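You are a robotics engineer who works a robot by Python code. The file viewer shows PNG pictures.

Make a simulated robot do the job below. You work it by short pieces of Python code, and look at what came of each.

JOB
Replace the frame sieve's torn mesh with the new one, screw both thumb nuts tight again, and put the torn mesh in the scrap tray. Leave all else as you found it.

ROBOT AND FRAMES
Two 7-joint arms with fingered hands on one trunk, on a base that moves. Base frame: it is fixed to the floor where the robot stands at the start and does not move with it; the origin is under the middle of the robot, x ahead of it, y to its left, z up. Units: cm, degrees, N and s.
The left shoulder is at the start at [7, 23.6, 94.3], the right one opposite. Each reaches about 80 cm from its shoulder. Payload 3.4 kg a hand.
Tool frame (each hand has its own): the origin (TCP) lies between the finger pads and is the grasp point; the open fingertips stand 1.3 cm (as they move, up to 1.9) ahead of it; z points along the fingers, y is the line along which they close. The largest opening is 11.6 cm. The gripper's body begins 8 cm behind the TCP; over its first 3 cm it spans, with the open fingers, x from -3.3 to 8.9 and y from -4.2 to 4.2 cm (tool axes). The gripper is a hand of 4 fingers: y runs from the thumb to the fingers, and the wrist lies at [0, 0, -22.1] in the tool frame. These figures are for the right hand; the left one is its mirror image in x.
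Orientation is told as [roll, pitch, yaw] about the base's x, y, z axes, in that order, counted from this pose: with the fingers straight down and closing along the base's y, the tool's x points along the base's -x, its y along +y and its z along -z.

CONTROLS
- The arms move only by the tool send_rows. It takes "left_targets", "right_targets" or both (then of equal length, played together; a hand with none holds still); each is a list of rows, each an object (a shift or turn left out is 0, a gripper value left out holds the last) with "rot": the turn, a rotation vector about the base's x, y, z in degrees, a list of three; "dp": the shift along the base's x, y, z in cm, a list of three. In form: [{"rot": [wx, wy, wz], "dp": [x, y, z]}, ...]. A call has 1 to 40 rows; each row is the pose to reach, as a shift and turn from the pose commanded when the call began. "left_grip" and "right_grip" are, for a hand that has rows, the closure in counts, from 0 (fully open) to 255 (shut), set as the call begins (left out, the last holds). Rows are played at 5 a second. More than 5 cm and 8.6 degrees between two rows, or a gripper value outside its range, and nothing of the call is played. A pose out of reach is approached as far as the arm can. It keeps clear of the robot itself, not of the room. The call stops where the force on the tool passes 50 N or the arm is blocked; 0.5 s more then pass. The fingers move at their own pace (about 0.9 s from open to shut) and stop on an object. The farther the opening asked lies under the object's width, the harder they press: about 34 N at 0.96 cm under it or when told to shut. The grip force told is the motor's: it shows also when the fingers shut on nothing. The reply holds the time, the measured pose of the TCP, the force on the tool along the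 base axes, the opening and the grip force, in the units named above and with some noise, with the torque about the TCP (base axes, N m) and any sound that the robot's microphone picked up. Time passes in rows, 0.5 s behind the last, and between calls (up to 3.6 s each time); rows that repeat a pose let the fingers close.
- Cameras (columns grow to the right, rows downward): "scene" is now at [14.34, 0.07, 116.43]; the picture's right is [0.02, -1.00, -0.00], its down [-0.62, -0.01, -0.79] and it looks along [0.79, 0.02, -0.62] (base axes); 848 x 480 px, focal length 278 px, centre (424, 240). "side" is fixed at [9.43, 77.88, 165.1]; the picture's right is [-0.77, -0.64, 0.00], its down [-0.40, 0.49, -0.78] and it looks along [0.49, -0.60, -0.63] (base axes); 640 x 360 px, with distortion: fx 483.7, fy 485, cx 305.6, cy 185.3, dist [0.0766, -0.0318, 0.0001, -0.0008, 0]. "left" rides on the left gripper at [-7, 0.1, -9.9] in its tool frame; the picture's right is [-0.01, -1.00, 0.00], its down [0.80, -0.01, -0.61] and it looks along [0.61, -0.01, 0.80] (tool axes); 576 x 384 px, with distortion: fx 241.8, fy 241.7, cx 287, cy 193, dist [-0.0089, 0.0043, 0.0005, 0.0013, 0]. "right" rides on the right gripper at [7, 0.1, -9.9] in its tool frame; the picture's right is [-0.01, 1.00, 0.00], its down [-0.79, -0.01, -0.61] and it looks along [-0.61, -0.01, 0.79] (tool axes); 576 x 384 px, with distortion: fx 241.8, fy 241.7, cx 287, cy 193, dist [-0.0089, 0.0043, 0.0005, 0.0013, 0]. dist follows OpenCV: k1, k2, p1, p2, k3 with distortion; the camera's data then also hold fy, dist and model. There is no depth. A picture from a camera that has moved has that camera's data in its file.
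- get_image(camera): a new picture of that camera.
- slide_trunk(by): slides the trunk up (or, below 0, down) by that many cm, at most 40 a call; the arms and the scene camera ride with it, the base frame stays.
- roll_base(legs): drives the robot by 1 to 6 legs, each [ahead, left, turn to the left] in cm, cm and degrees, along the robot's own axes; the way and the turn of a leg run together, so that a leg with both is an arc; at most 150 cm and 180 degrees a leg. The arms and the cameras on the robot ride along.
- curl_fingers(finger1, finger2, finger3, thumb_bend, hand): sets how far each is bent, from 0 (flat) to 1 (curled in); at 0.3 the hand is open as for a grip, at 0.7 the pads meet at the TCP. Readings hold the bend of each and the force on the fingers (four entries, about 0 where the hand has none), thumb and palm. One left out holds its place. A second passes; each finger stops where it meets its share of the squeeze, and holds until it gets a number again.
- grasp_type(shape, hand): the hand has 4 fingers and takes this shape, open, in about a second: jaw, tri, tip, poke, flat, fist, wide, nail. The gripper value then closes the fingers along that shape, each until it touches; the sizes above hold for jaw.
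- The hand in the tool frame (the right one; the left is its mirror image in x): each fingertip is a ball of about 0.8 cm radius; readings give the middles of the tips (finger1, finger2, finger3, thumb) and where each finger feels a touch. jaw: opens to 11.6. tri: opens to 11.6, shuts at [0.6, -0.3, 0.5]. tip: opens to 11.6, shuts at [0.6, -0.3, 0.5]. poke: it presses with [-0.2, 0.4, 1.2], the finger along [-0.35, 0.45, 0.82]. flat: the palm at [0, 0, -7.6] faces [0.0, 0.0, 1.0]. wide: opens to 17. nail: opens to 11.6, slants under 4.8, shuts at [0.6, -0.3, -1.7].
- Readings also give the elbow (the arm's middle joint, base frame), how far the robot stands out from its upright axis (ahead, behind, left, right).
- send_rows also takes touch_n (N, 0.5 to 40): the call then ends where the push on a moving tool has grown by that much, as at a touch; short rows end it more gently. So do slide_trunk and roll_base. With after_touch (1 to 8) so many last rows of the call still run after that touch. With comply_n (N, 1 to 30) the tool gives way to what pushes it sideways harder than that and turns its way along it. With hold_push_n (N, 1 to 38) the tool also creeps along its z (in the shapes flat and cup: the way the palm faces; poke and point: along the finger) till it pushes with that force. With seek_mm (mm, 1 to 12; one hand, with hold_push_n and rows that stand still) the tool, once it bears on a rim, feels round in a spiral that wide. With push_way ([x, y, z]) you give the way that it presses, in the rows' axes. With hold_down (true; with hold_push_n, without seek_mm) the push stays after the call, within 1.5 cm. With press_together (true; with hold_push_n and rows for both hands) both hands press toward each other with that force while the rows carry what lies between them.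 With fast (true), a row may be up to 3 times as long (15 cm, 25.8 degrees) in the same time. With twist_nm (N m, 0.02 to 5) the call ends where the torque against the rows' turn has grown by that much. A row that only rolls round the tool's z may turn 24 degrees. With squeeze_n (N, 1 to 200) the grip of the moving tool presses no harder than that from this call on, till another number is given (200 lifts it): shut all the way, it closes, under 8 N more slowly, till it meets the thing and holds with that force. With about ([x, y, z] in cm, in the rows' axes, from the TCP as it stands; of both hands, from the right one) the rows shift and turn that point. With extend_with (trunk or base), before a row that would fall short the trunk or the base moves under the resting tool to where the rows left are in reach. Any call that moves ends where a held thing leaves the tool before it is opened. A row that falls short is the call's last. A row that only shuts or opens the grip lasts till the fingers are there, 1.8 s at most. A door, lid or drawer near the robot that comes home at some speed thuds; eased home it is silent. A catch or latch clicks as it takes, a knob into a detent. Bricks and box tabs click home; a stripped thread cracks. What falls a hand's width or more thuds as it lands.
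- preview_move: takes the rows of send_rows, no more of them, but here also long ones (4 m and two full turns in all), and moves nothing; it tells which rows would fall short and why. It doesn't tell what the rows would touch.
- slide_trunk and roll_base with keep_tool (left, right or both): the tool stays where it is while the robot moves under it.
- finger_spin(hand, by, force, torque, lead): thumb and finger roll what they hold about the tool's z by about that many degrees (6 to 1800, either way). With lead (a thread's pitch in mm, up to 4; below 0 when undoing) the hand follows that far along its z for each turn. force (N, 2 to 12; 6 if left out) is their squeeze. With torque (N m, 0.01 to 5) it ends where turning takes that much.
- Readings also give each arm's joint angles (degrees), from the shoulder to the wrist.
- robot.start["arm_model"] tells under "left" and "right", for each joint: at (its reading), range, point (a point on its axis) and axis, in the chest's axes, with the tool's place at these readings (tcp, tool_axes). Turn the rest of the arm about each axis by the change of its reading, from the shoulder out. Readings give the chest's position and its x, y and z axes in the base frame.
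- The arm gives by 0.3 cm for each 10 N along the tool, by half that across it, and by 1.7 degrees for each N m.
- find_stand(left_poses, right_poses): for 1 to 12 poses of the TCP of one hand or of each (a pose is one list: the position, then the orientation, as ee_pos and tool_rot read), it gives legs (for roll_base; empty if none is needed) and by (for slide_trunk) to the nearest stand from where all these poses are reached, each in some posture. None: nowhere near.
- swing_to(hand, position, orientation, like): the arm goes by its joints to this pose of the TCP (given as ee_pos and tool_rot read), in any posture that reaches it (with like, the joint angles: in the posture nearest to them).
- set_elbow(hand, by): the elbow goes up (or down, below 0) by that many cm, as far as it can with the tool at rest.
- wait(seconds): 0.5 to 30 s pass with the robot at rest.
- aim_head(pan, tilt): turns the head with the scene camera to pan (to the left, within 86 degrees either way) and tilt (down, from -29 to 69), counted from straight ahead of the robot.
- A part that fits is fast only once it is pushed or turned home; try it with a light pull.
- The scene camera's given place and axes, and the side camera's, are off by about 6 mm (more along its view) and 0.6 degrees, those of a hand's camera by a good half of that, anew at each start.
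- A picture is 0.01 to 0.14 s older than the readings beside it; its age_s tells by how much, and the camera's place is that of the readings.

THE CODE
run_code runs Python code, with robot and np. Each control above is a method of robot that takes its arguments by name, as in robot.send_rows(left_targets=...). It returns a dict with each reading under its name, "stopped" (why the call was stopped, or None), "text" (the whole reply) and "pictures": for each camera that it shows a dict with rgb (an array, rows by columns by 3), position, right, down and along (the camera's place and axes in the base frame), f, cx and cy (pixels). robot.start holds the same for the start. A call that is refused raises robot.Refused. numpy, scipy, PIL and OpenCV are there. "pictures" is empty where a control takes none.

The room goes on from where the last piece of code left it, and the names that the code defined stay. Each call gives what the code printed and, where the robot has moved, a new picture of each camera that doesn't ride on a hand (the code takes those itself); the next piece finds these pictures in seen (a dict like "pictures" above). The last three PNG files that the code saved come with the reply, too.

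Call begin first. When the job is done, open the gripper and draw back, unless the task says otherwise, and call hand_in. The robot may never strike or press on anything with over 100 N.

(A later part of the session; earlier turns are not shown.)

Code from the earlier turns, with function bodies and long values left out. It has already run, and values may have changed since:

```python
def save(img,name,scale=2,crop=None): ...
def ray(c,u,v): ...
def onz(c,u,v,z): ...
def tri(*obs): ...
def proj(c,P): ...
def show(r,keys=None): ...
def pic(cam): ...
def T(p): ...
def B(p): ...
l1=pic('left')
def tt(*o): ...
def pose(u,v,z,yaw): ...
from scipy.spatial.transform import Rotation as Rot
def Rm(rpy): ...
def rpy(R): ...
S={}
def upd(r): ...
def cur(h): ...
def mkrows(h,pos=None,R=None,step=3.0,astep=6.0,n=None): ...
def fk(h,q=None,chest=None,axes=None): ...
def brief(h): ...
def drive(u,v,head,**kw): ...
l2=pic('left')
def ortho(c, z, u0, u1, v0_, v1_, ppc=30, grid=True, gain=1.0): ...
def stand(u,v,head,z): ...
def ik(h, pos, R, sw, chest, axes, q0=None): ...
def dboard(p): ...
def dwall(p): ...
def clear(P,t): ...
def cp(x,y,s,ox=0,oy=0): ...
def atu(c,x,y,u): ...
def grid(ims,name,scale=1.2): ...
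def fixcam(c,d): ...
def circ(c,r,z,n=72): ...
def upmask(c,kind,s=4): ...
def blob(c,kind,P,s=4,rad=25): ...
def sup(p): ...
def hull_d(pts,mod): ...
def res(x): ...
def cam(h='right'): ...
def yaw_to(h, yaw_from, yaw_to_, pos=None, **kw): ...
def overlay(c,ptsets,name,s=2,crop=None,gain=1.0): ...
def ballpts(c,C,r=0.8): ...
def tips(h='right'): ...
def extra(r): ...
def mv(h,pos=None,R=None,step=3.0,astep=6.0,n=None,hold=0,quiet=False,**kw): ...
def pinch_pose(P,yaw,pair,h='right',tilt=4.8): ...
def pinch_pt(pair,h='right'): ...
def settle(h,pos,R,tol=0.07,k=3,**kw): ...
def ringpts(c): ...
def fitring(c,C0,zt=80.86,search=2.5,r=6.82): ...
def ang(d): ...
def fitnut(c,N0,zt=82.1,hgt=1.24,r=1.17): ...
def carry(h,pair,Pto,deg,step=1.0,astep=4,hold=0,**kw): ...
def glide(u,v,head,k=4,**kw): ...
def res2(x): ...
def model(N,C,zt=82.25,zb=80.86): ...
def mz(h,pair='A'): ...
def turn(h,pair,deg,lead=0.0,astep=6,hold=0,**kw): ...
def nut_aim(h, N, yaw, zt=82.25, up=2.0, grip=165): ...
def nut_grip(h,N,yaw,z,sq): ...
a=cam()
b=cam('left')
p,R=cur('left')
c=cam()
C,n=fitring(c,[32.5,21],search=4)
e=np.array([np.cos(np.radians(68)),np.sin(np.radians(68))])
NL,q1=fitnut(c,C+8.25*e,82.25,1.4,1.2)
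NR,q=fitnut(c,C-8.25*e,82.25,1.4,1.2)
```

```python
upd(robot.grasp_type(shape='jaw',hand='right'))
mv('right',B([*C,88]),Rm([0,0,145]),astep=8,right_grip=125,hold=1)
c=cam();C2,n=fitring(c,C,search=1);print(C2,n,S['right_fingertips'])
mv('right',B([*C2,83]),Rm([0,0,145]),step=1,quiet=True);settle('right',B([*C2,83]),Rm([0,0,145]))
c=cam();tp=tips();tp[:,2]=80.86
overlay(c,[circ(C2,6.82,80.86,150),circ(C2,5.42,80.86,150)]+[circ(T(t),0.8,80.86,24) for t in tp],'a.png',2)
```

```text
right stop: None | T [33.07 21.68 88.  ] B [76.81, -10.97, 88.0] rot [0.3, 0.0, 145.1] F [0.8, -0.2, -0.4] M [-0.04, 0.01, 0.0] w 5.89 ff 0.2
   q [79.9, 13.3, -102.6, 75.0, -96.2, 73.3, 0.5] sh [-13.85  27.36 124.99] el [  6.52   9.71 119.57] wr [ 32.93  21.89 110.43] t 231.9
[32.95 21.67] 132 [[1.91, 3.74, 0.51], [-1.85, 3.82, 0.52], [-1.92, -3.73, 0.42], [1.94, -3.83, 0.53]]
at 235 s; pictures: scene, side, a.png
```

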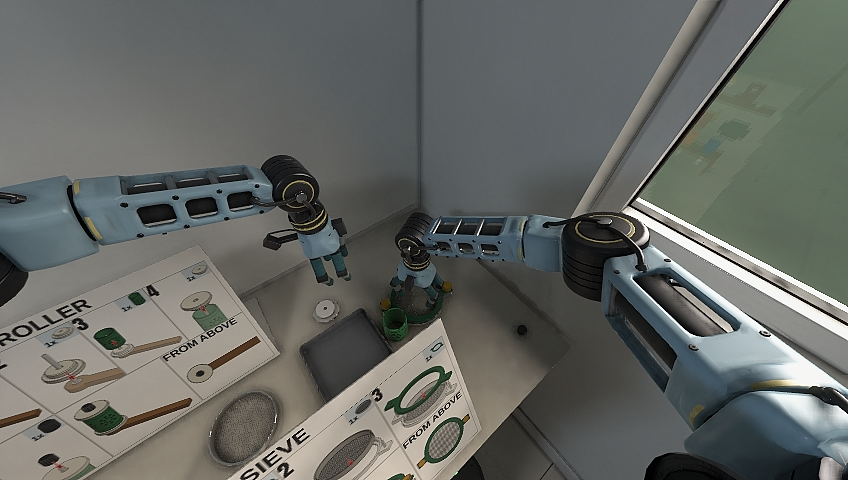

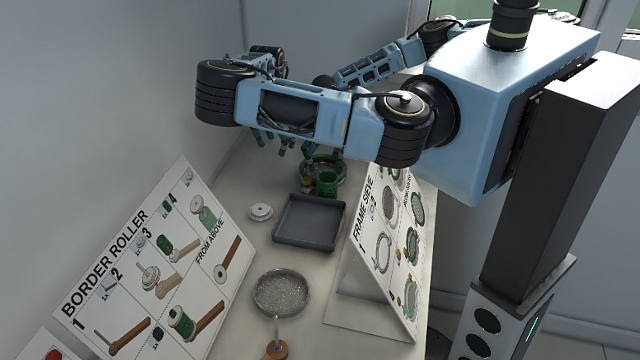

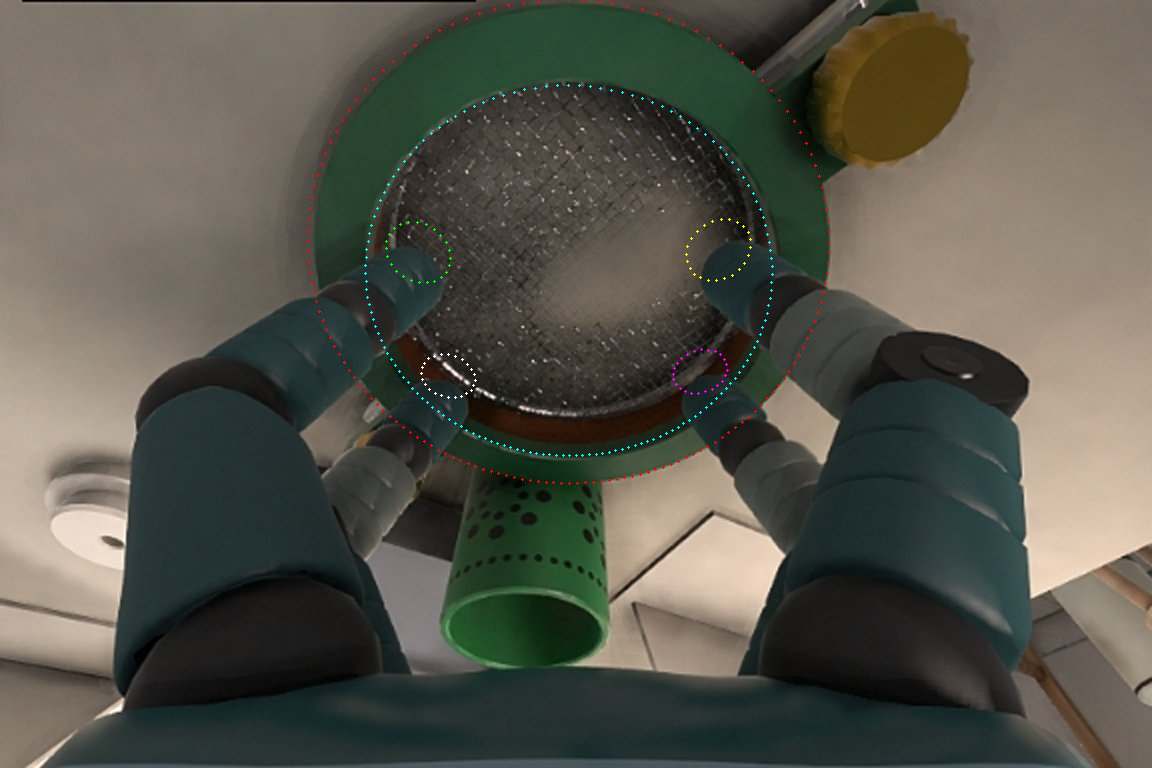

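```python
r=upd(robot.slide_trunk(by=-2,keep_tool='both'))
mv('right',B([*C2,80.95]),Rm([0,0,145]),step=0.4,touch_n=3)
mv('right',B([37.5,17.3,80.95]),Rm([0,0,145]),step=0.4,touch_n=6)
print(S['right_finger forces'])
p,R=cur('right');mv('right',p+B([-0.4,0.4,0])-B([0,0,0]),n=1,quiet=True)
p,R=cur('right');mv('right',p+[0,0,4],step=1,quiet=True)
mv('right',B([34,17,91]),Rm([0,0,10]),right_grip=0,astep=8,hold=1)
def sieve(c,C0,a0,search=2):
    C,n=fitring(c,C0,search=search);e=np.array([np.cos(np.radians(a0)),np.sin(np.radians(a0))])
    NL,q1=fitnut(c,C+8.25*e,82.25,1.4,1.2);NR,q=fitnut(c,C-8.25*e,82.25,1.4,1.2)
    print('C',C,n,'NR',NR,q,'NL',NL,q1, (np.linalg.norm(NL-NR),ang(NL-NR)) if NL is not None and NR is not None else '');return C,NR,NL
c=cam();C,NR,NL=sieve(c,[37,17.8],70)
overlay(c,model(NL,C)+model(NR,C)[:1],'a.png',2)
```

```text
right stop: None | T [33.04 21.67 80.91] B [76.79, -11.0, 80.91] rot [-0.1, 0.1, 144.9] F [0.0, 0.1, 0.5] M [0.05, -0.03, -0.01] w 5.89 ff 0.1
   q [74.4, 10.3, -105.1, 67.9, -98.5, 67.7, -1.8] sh [-13.87  27.34 123.02] el [  6.83  11.15 114.9 ] wr [ 32.85  21.76 103.07] t 237.9
right stop: None | T [37.51 17.43 80.85] B [82.63, -12.95, 80.85] rot [0.0, -0.1, 145.2] F [-1.5, -0.8, 0.9] M [0.01, -0.03, 0.02] w 5.76 ff 0.1
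   q [72.4, 1.0, -101.6, 42.4, -93.5, 69.1, -19.6] sh [-13.87  27.37 123.03] el [  9.08  15.08 114.16] wr [ 37.4   17.45 103.13] t 241.6
[0.4, 0.0, 0.0, 0.0, 1.0, 0.0]
right stop: None | T [34.03 16.99 90.99] B [79.66, -14.82, 90.99] rot [0.0, 0.1, 10.2] F [0.3, 1.0, -0.6] M [0.01, -0.01, 0.01] w 11.59 ff 0.1
   q [84.4, 17.4, -99.0, 73.3, -92.1, 78.1, 128.1] sh [-13.78  27.41 122.68] el [  5.59   8.13 119.59] wr [ 34.    17.22 113.24] t 247.3
C [36.91 18.39] 151 NR [33.74 10.78] 0.57 NL [39.99 25.88] 0.41 (np.float64(16.33711696535814), 67.52324110353862)
at 247 s; pictures: scene, side, a.png
```

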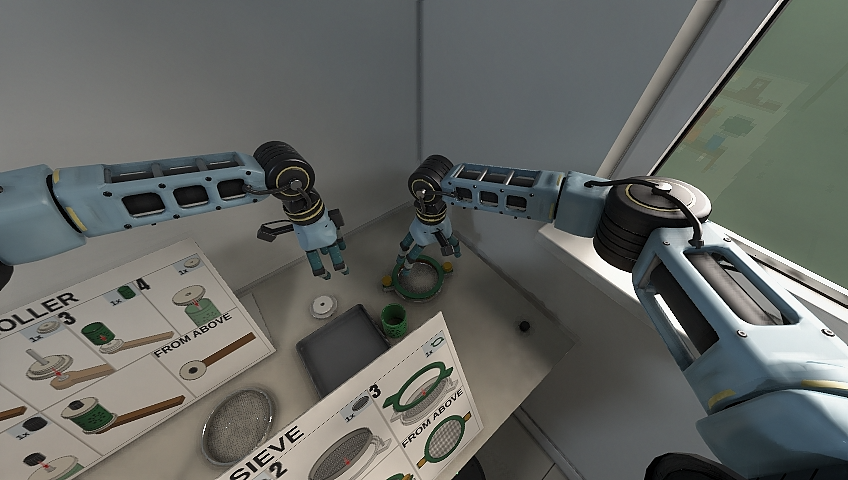

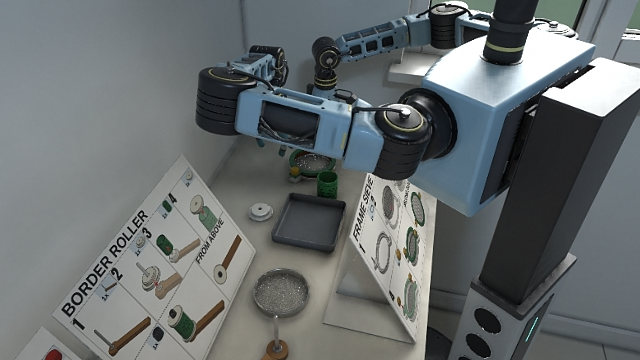

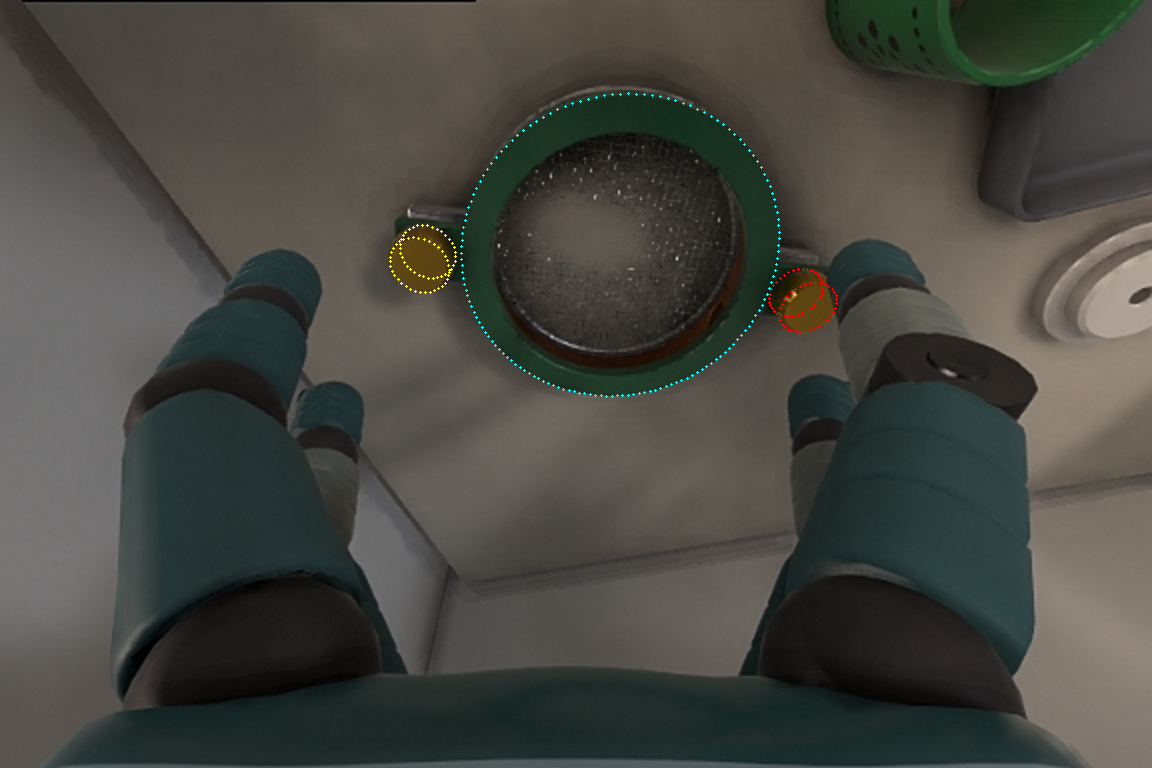

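```python
p,R=pinch_pose([*NR,88],92,'A');mv('right',p,R,astep=8,right_grip=165,quiet=True)
e=(NL-NR)/np.linalg.norm(NL-NR);yw=ang(e)+25
upd(robot.grasp_type(shape='jaw',hand='left'))
H=C+5.4*e
p,R=pinch_pose([*H,88],yw,'B','left',tilt=-5);mv('left',p,R,left_grip=158,quiet=True)
p,R=pinch_pose([*H,83],yw,'B','left',tilt=-5);mv('left',p,R,step=1,quiet=True);settle('left',p,R)
c=cam('left');tp=tips('left');print([T(t) for t in tp],[np.linalg.norm(T(t)[:2]-C).round(2) for t in tp])
overlay(c,[circ(C,6.82,80.86,150),circ(C,5.42,80.86,150)]+[circ(T(t),0.3,80.86,12) for t in tp],'a.png',2)
```

```text
[array([37.57, 27.99, 82.54]), array([36.12, 24.55, 82.81]), array([41.68, 22.25, 82.77]), array([43.07, 25.8 , 82.6 ])] [np.float64(9.63), np.float64(6.22), np.float64(6.14), np.float64(9.64)]
at 256 s; pictures: scene, side, a.png
```

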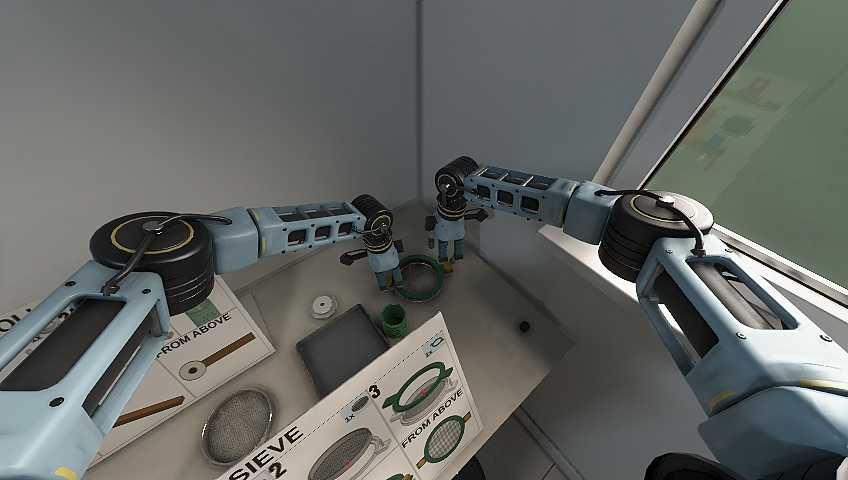

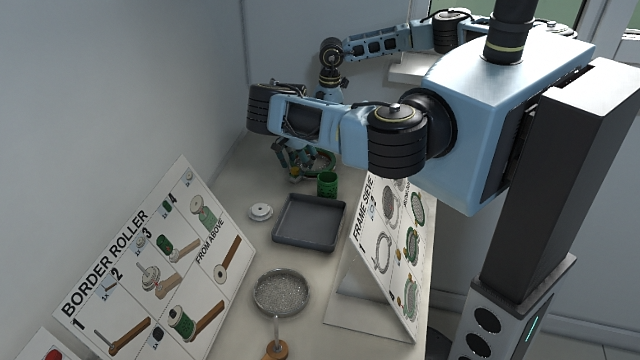

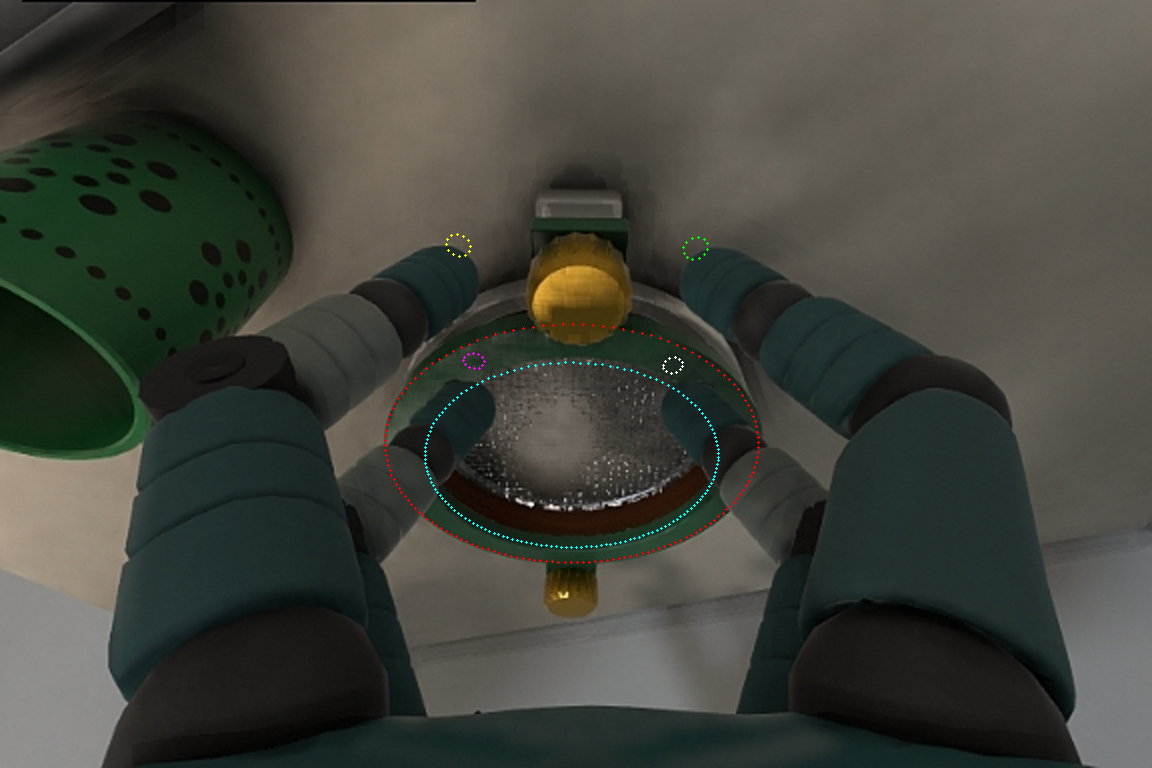

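```python
p,R=cur('left');mv('left',p+[0,0,-2],step=0.1,touch_n=3)
print(tips('left')[:,2],S['left_finger forces'],S.get('left_touch'))
r=upd(robot.send_rows(left_targets=[{'dp':[0,0,0]}]*10,hold_push_n=15,push_way=[0,0,-1],hold_down=True));extra(r);brief('left')
print(tips('left')[:,2],S['left_fingertips'],S['left_finger forces'],S.get('left_touch'),S.get('left_mean force'))
NR=nut_aim('right',NR,92)
c=cam();overlay(c,[circ(NR,1.2,82.25,36),circ(NR,1.2,80.86,36),circ(C,6.82,80.86,150)],'a.png',5,(190,50,390,230))
brief('left');brief('right')
```

```text
left stop: stopped in row 14 (left hand): the force on the tool changed by as much as was asked; the commanded pose now lies on the row's line, as far along as the tool got | T [39.6  25.03 82.02] B [81.31, -5.18, 82.02] rot [-0.1, 4.8, 92.9] F [0.7, 0.1, 0.0] M [-0.02, 0.02, 0.02] w 4.4 ff 0.1
   q [80.8, 11.2, -112.1, 63.6, -85.6, 60.1, 63.9] sh [ 12.07  66.71 122.55] el [ 35.98  54.27 117.07] wr [ 40.3   26.99 104.16] t 259.1
   >> ["stopped in row 14 (left hand): the force on the tool changed by as much as was asked; the commanded pose now lies on the row's line, as far along as the tool got"]
[81.37 81.64 81.6  81.43] [0.0, 0.1, 0.1, 0.1, 0.0, 0.0] [None, None, None, [-2.37, -0.99, 1.36]]
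left stop: None | T [39.67 25.07 81.87] B [81.36, -5.11, 81.87] rot [-0.2, 5.4, 92.9] F [0.3, 0.7, 12.8] M [-0.15, 0.04, -0.05] w 4.52 ff 0.1
   q [80.3, 11.2, -111.9, 62.9, -85.5, 59.6, 63.2] sh [ 11.91  66.83 122.66] el [ 35.79  54.4  117.  ] wr [ 40.4   27.18 104.08] t 261.4
[81.2  81.67 81.71 81.26] [[-1.87, 2.99, 0.49], [2.0, 3.15, 0.38], [1.98, -3.06, 0.36], [-1.9, -2.93, 0.44]] [0.0, 0.0, 0.0, 0.1, 0.0, 0.0] [None, None, None, [-2.37, -0.99, 1.36]] [-0.25, 0.73, 13.53]
nut [33.66 10.66] 0.47 d [-0.08 -0.13]
left stop: None | T [39.68 25.06 81.86] B [81.37, -5.12, 81.86] rot [-0.2, 5.4, 92.8] F [0.8, -0.4, 12.2] M [-0.17, 0.07, -0.06] w 4.52 ff 0.0
   q [80.3, 11.1, -111.9, 62.9, -85.5, 59.6, 63.1] sh [ 11.91  66.84 122.65] el [ 35.77  54.37 117.  ] wr [ 40.33  27.13 104.09] t 263.7
right stop: None | T [34.63 12.64 84.52] B [82.04, -18.51, 84.52] rot [-0.1, -4.8, 91.8] F [-0.6, 0.3, -0.5] M [0.01, 0.02, -0.05] w 4.12 ff 0.0
   q [76.2, 17.3, -98.2, 59.3, -91.1, 70.1, 32.3] sh [-13.98  27.37 122.69] el [  4.84   8.52 115.88] wr [ 33.79  10.96 106.64] t 263.7
at 264 s; pictures: scene, side, a.png
```

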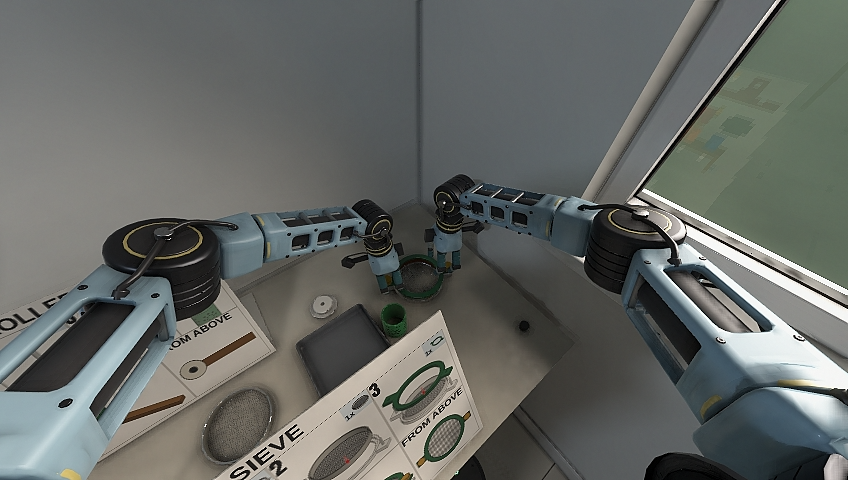

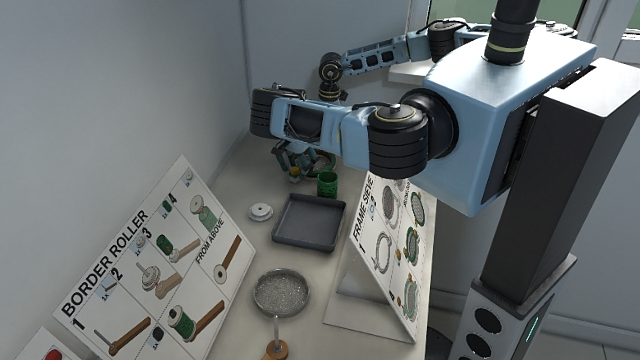

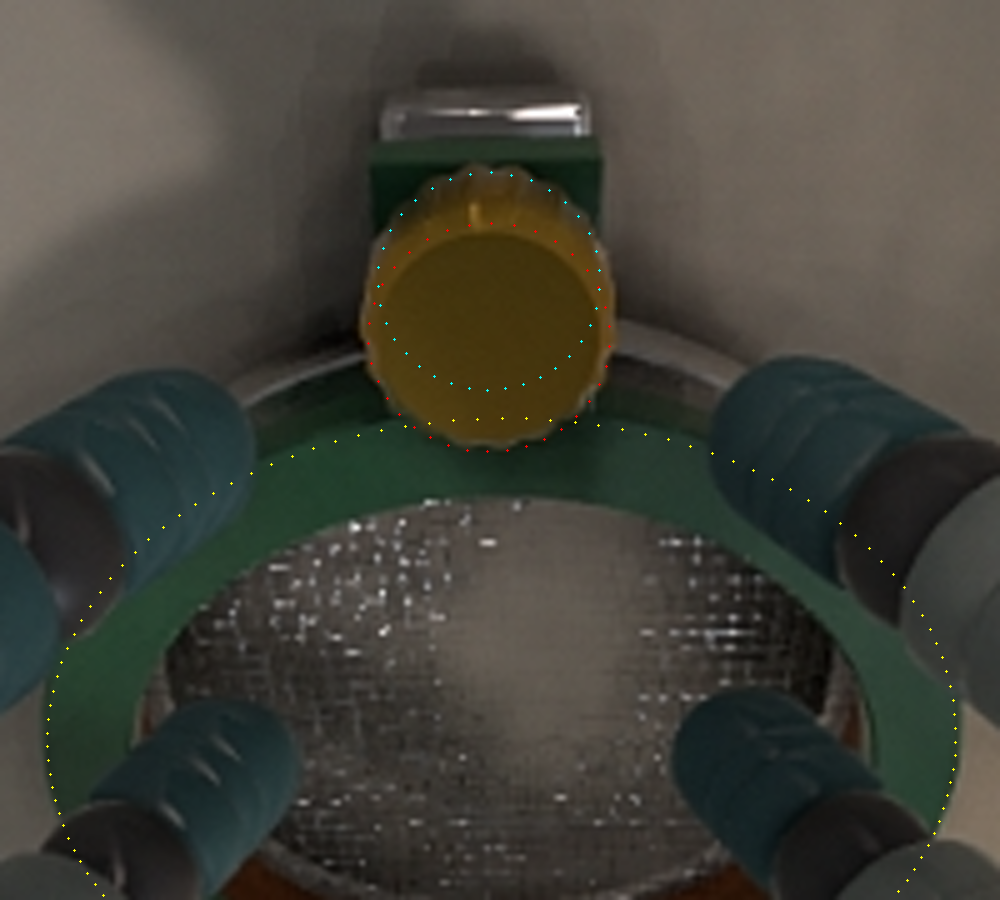

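```python
def upd(r):
    if 'right_ee_pos' in r:
        for k in list(S):
            if k.endswith(('_touch','mean force')): del S[k]
    for k,v in r.items():
        if k!='pictures': S[k]=v
    return r
mv('right',n=1,hold=2,right_grip=245,quiet=True)
p,R=pinch_pose([*NR,83.8],92,'A');settle('right',p,R)
r=mv('right',p+[0,0,-1.5],step=0.06,touch_n=2,quiet=True)
upd(robot.wait(seconds=0.5));print(tips()[:,2],S['right_fingertips'],S['right_mean force'],S.get('right_touch'),T(pinch_pt('A')))
mv('right',p,R,step=1,quiet=True)
mv('right',n=1,hold=2,right_grip=175,quiet=True)
```

```text
right stop: stopped in row 15 (right hand): the force on the tool changed by as much as was asked; the commanded pose now lies on the row's line, as far along as the tool got | T [34.45 12.38 83.79] B [81.99, -18.82, 83.79] rot [-0.1, -4.8, 91.8] F [0.3, 0.1, 1.8] M [-0.01, 0.0, -0.05] w 0.5 ff 0.0
   q [75.5, 17.0, -98.3, 58.1, -91.3, 69.5, 31.6] sh [-13.99  27.37 122.69] el [  4.86   8.67 115.56] wr [ 33.74  10.7  105.97] t 270.7
   >> ["stopped in row 15 (right hand): the force on the tool changed by as much as was asked; the commanded pose now lies on the row's line, as far along as the tool got"]
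[83.12 83.48 83.55 83.17] [[1.91, 1.09, 0.52], [-1.96, 1.0, 0.48], [-1.98, -0.93, 0.42], [1.84, -1.13, 0.48]] [0.22, 0.83, 1.5] None [33.7  10.68 83.19]
at 273 s; pictures: scene, side
```

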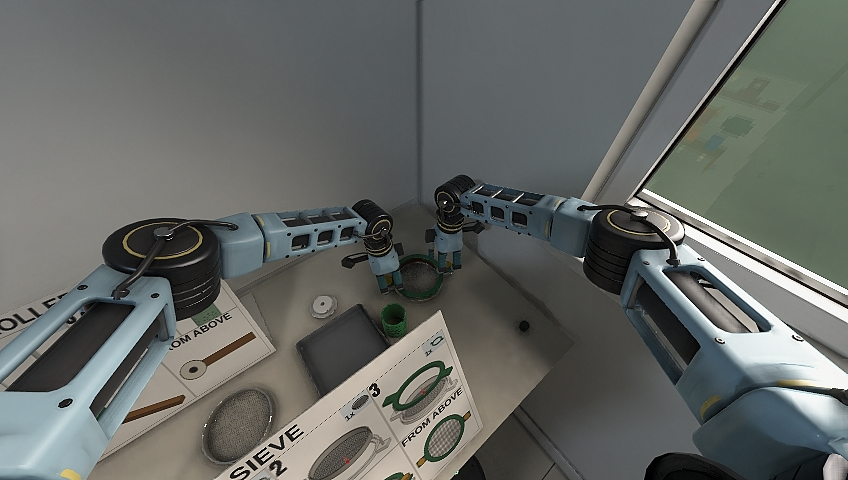

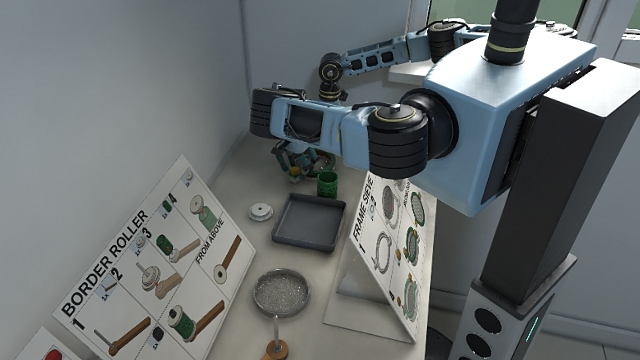

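```python
def st8(h='right'):
    o='left' if h=='right' else 'right'
    ft=S[h+'_fingertips'];tc=S.get(h+'_touch') or [None]*4
    print('  P',T(pinch_pt('A',h)),'yaw',S[h+'_tool_rot'][2],'tips',ft[0],ft[3],'touch',tc[0],tc[3],'ff',S[h+'_finger forces'][0],S[h+'_finger forces'][4],'F',S[h+'_ft_force'],'Mz',mz(h),'other',S[o+'_ft_force'])
p,R=pinch_pose([*NR,81.62],92,'A');mv('right',p,R,step=0.5,touch_n=3,quiet=True);settle('right',p,R);st8()
ims=[cam()]
for g in(197,205,213):
    mv('right',n=1,hold=3,right_grip=g,squeeze_n=200,quiet=True);print(g,S['right_width'],S['right_finger_force']);st8();ims.append(cam())
grid([overlay(k,[],None,4,(200,70,380,230)) for k in ims],'a.png',1)
```

```text
P [33.72 10.71 81.59] yaw 92.4 tips [1.91, 2.67, 0.41] [1.96, -2.58, 0.47] touch None None ff 0.0 0.0 F [-0.6, 0.7, -0.2] Mz 0.031 other [-1.3, 1.9, 19.9]
197 2.61 0.0
  P [33.75 10.68 81.6 ] yaw 92.4 tips [1.91, 1.96, 0.49] [1.95, -2.2, 0.45] touch None None ff 0.1 0.1 F [1.8, -1.1, 2.3] Mz -0.033 other [-1.4, 1.5, 20.8]
205 1.99 2.2
  P [33.7  10.72 82.36] yaw 92.3 tips [1.97, 1.09, 0.05] [1.82, -1.37, 0.24] touch None None ff 0.0 0.0 F [1.0, 0.6, 16.5] Mz -0.019 other [-0.1, 1.3, 14.0]
213 2.05 6.5
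  P [33.68 10.68 81.95] yaw 92.6 tips [1.93, 0.5, -0.2] [1.86, -1.76, 0.46] touch [1.91, 0.47, 0.24] None ff 6.0 0.1 F [-3.8, -0.5, 2.2] Mz 0.171 other [-0.6, 3.2, 22.8]
at 286 s; pictures: scene, side, a.png
```

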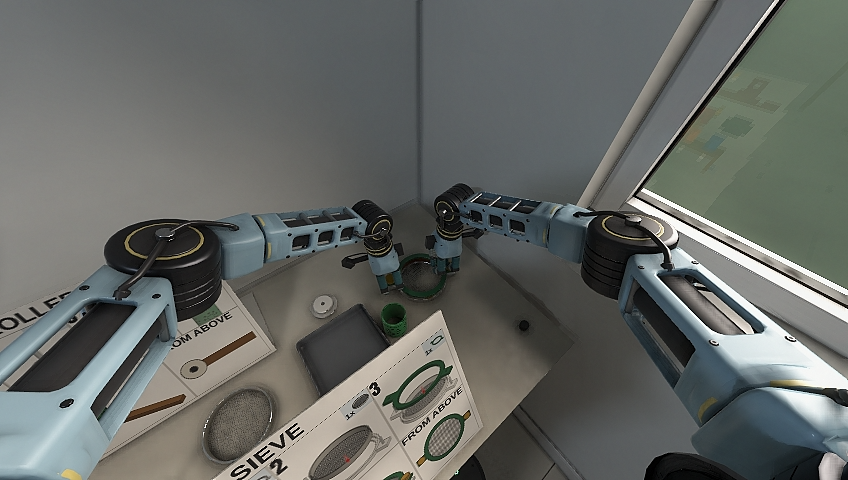

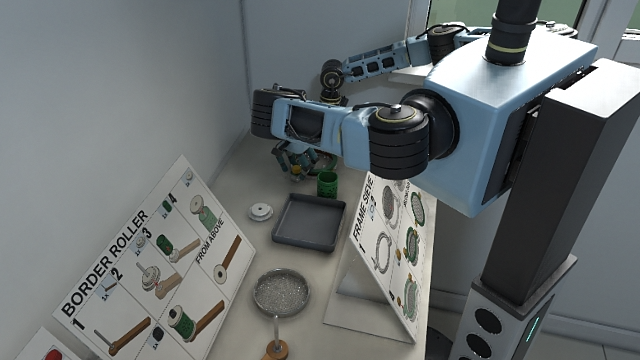

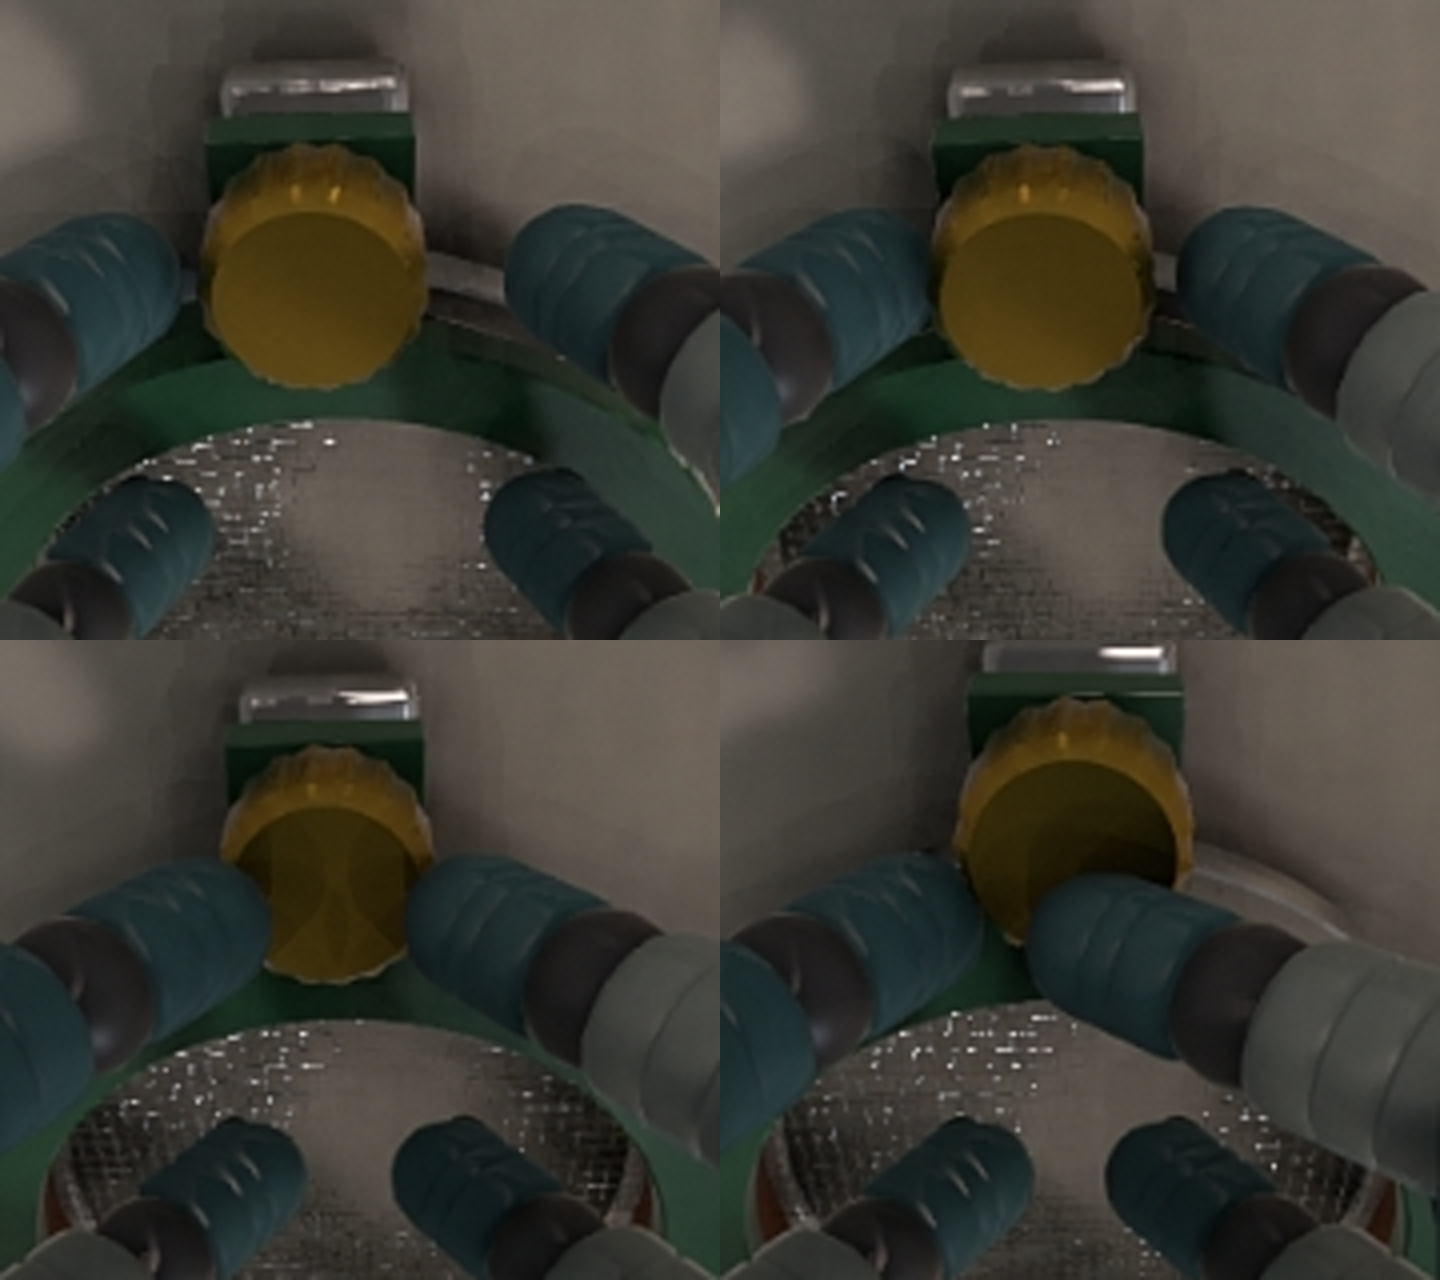

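```python
p,R=cur('right');mv('right',p+[0,0,1.0],n=2,hold=2,right_grip=165,quiet=True)
NR=nut_aim('right',NR,92)
c=cam();cl=cam('left');brief('left')
print(fitnut(cl,NL,82.25,1.4,1.2),NL)
grid([overlay(c,[circ(NR,1.2,82.25,36),circ(NR,1.2,80.86,36),circ(C,6.82,80.86,150)],None,4,(190,50,390,330)),overlay(cl,[circ(NL,1.2,82.25,36),circ(NL,1.2,80.86,36),circ(C,6.82,80.86,150)],None,4,(190,50,390,330))],'a.png',1)
save(cl,'b.png',10,(230,260,345,355))
```

```text
Traceback (most recent call last):
  File "code51", line 3, in <module>
    NR=nut_aim('right',NR,92)
  File "code42", line 5, in nut_aim
    N2,q=fitnut(cam(h),N,zt,1.4,1.2);print('nut',N2,q,'d',N2-N);return N2
                                                          ~~^~
TypeError: unsupported operand type(s) for -: 'NoneType' and 'float'
at 289 s; pictures: scene, side
```

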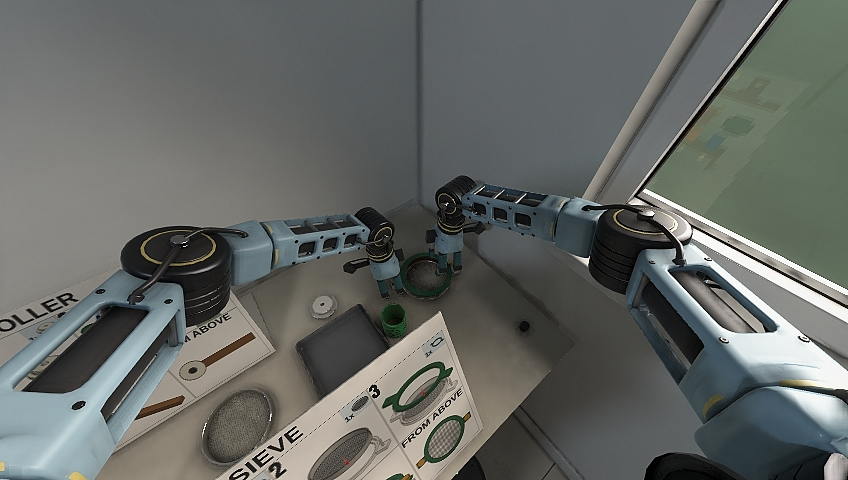

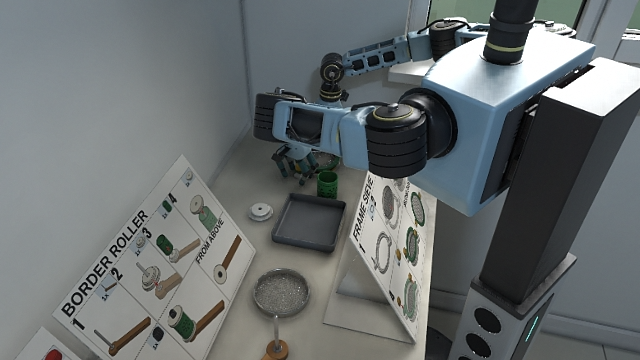

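```python
brief('left');brief('right');print(S['left_fingertips'],tips('left')[:,2],S['left_finger forces'],S.get('left_touch'))
c=cam();cl=cam('left')
grid([overlay(c,[circ(NR,1.2,82.25,36),circ(NR,1.2,80.86,36),circ(C,6.82,80.86,150)],None,3,(140,0,440,330)),overlay(cl,[circ(NL,1.2,82.25,36),circ(NL,1.2,80.86,36),circ(C,6.82,80.86,150)],None,3,(140,0,440,330))],'a.png',1)
```

```text
left stop: None | T [39.65 25.21 79.74] B [81.28, -5.0, 79.74] rot [-0.1, 4.8, 92.9] F [0.4, -0.6, 0.2] M [0.03, -0.01, -0.01] w 4.44 ff 0.1
   q [77.9, 9.5, -112.5, 59.7, -86.1, 58.4, 62.3] sh [ 12.1   66.71 122.61] el [ 35.37  53.72 115.75] wr [ 40.34  26.98 102.  ] t 289.2
right stop: None | T [34.34 12.5  84.21] B [81.84, -18.76, 84.21] rot [-0.4, -4.9, 91.8] F [-0.2, -0.1, 0.0] M [0.03, -0.05, 0.01] w 4.15 ff 0.0
   q [76.2, 18.6, -98.2, 61.2, -91.8, 69.6, 33.0] sh [-13.79  27.24 122.63] el [  4.59   7.95 115.81] wr [ 33.48  10.73 106.49] t 289.2
[[-1.87, 2.99, 0.49], [2.02, 3.0, 0.45], [1.95, -3.1, 0.58], [-1.9, -2.93, 0.44]] [79.09 79.46 79.33 79.15] [0.0, 0.1, 0.0, 0.0, 0.0, 0.0] None
at 289 s; pictures: a.png
```

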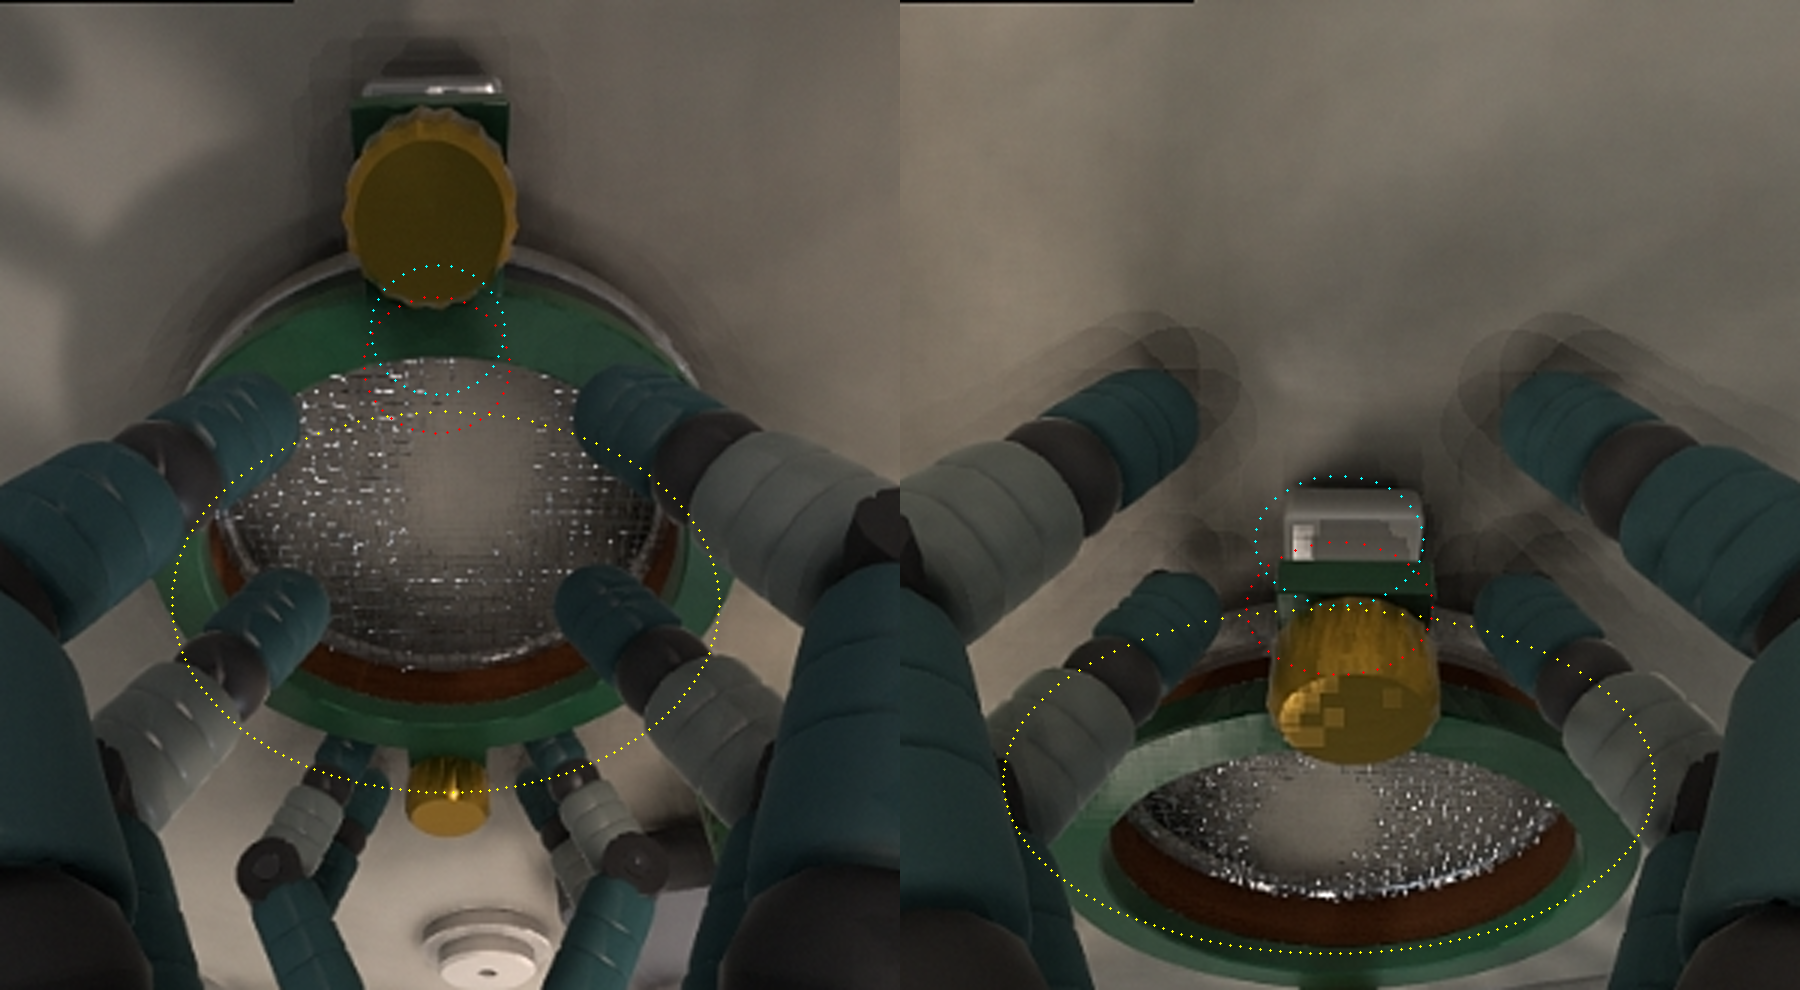

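```python
p,R=cur('left');mv('left',p+[0,0,8],step=1,touch_n=5,quiet=True)
def torobot(c,x_,y_,hd,z):
    Q=Rot.from_euler('z',-hd,degrees=True).as_matrix();o=dict(c)
    o['position']=Q@(np.array(c['position'])-[x_,y_,z])
    for k in('right','down','along'): o[k]=Q@np.array(c[k])
    return o
a=torobot(l1,0.26,-0.16,0,124.2);b=torobot(l2,24.3,-2.5,12.9,124.4)
print('chest corner',tri((a,245,219),(b,357,268)))
print('panel corner',tri((a,348,244),(b,540,312)))
mv('right',B([32,14,91]),Rm([0,0,10]),right_grip=0,astep=8,hold=1,quiet=True)
c=cam();C,NR,NL=sieve(c,[36,16.2],68)
overlay(c,model(NL,C)+model(NR,C)[:1],'a.png',2)
```

```text
chest corner (array([  9.31,  13.55, -15.65]), [0.17, 0.17])
panel corner (array([15.02, -3.05, -5.44]), [0.32, 0.32])
C [36.2  16.07] 143 NR [33.    8.44] 0.61 NL [39.4  23.89] 0.25 (np.float64(16.72346977240268), 67.4757184217415)
at 296 s; pictures: scene, side, a.png
```

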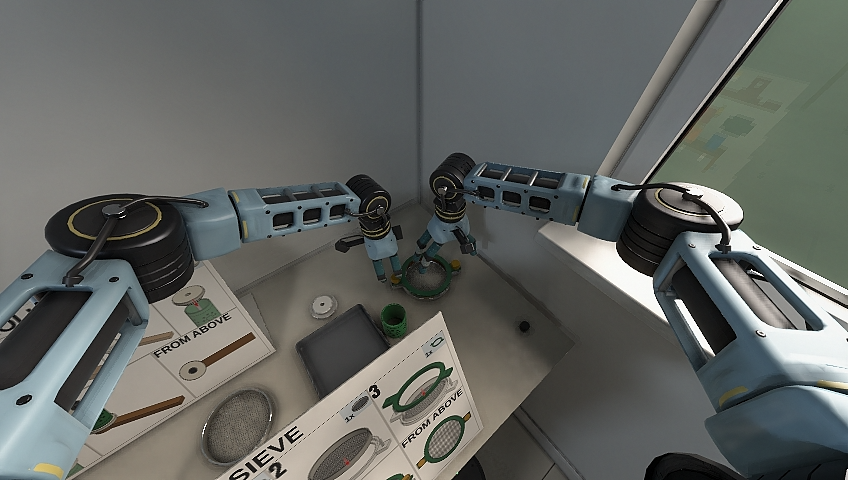

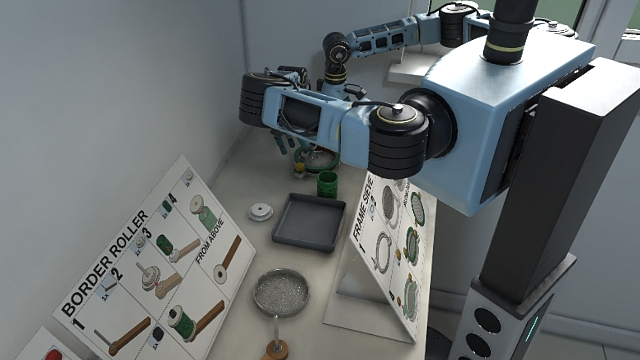

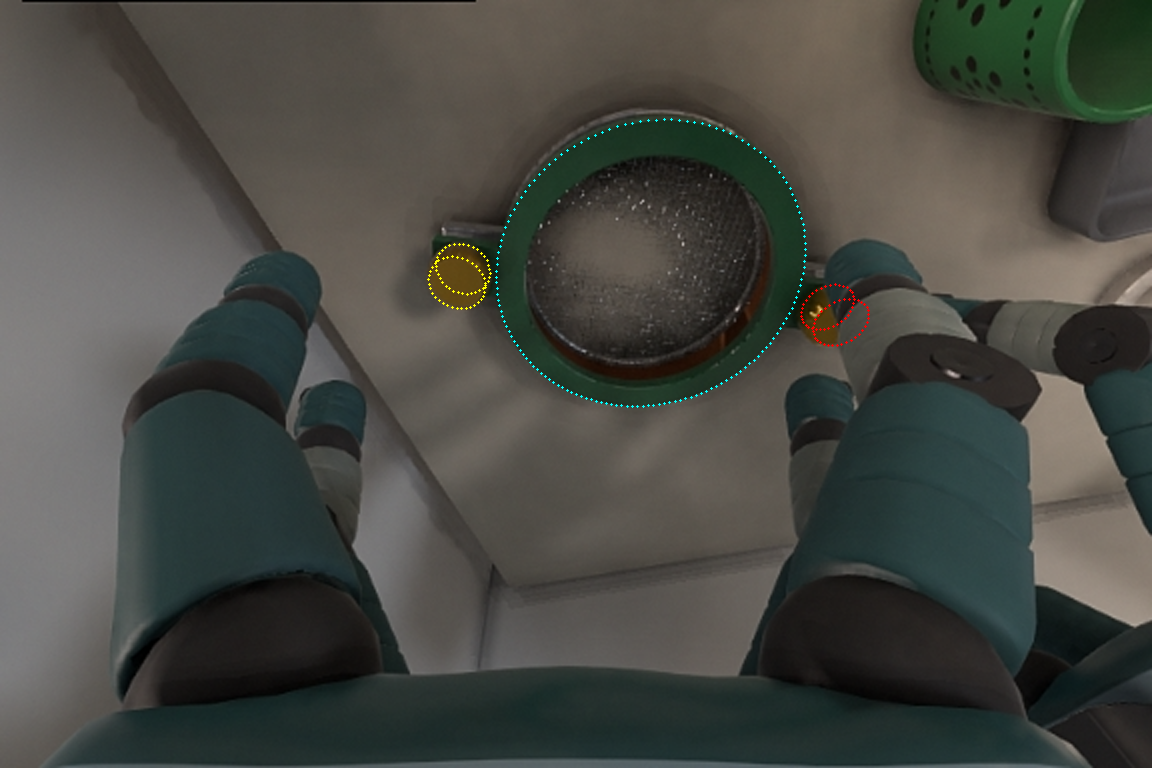

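```python
p,R=cur('left');mv('left',B([41,36,96]),R,quiet=True)
glide(-4.8,50.4,-8,k=1,keep_tool='both')
def cage_move(C0,C1,yaw,h='right'):
    mv(h,B([*C0,88]),Rm([0,0,yaw]),astep=8,hold=1,quiet=True,**{h+'_grip':125})
    c=cam(h);C2,n=fitring(c,C0,search=1);print('ring',C2,n)
    assert n>60 and np.linalg.norm(C2-C0)<0.8
    mv(h,B([*C2,83]),Rm([0,0,yaw]),step=1.5,quiet=True);settle(h,B([*C2,83]),Rm([0,0,yaw]),tol=0.12)
    r=mv(h,B([*C2,80.95]),Rm([0,0,yaw]),step=0.4,touch_n=3,quiet=True);assert not r['stopped']
    d=(np.array(C1)-C2);d/=np.linalg.norm(d)
    r=mv(h,B([*(np.array(C1)+0.8*d),80.95]),Rm([0,0,yaw]),step=0.4,touch_n=6)
    mv(h,B([*C1,80.95]),Rm([0,0,yaw]),n=1,quiet=True)
    mv(h,B([*C1,85]),Rm([0,0,yaw]),step=1,quiet=True)
cage_move(C,[39,18.5],60)
mv('right',B([35,15,91]),Rm([0,0,10]),right_grip=0,astep=8,hold=1,quiet=True)
c=cam();C,NR,NL=sieve(c,[39,18.5],68)
overlay(c,model(NL,C)+model(NR,C)[:1],'a.png',2)
```

```text
base [-5.2  50.77] -8.1 None R el [  3.16   4.62 119.51] tcp [31.97 13.88 91.21] L el [ 41.05  67.77 125.9 ] tcp [40.76 36.05 96.01]
ring [36.1  16.12] 155
right stop: None | T [39.61 18.96 81.04] B [83.89, -10.68, 81.04] rot [0.1, -0.1, 60.0] F [-0.2, -1.5, 1.1] M [0.02, 0.03, 0.0] w 5.81 ff 0.1
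   q [72.0, 1.3, -99.3, 45.7, -96.7, 70.3, 68.7] sh [-11.76  27.41 122.64] el [ 11.12  15.05 113.7 ] wr [ 39.49  19.07 103.28] t 306.4
C [38.64 18.3 ] 146 NR [35.81 10.52] 0.66 NL None 0 
Traceback (most recent call last):
  File "code54", line 17, in <module>
    overlay(c,model(NL,C)+model(NR,C)[:1],'a.png',2)
              ~~~~~^^^^^^
  File "code38", line 18, in model
    def model(N,C,zt=82.25,zb=80.86): return [np.vstack([circ(N,1.17,zt,36),circ(N,1.17,zb,36)]),circ(C,6.82,80.86,150)]
                                                         ~~~~^^^^^^^^^^^^^^
  File "code20", line 7, in circ
    a=np.linspace(0,2*np.pi,n,endpoint=False);p=B([c[0],c[1]])
                                                   ~^^^
TypeError: 'NoneType' object is not subscriptable
at 311 s; pictures: scene, side
```

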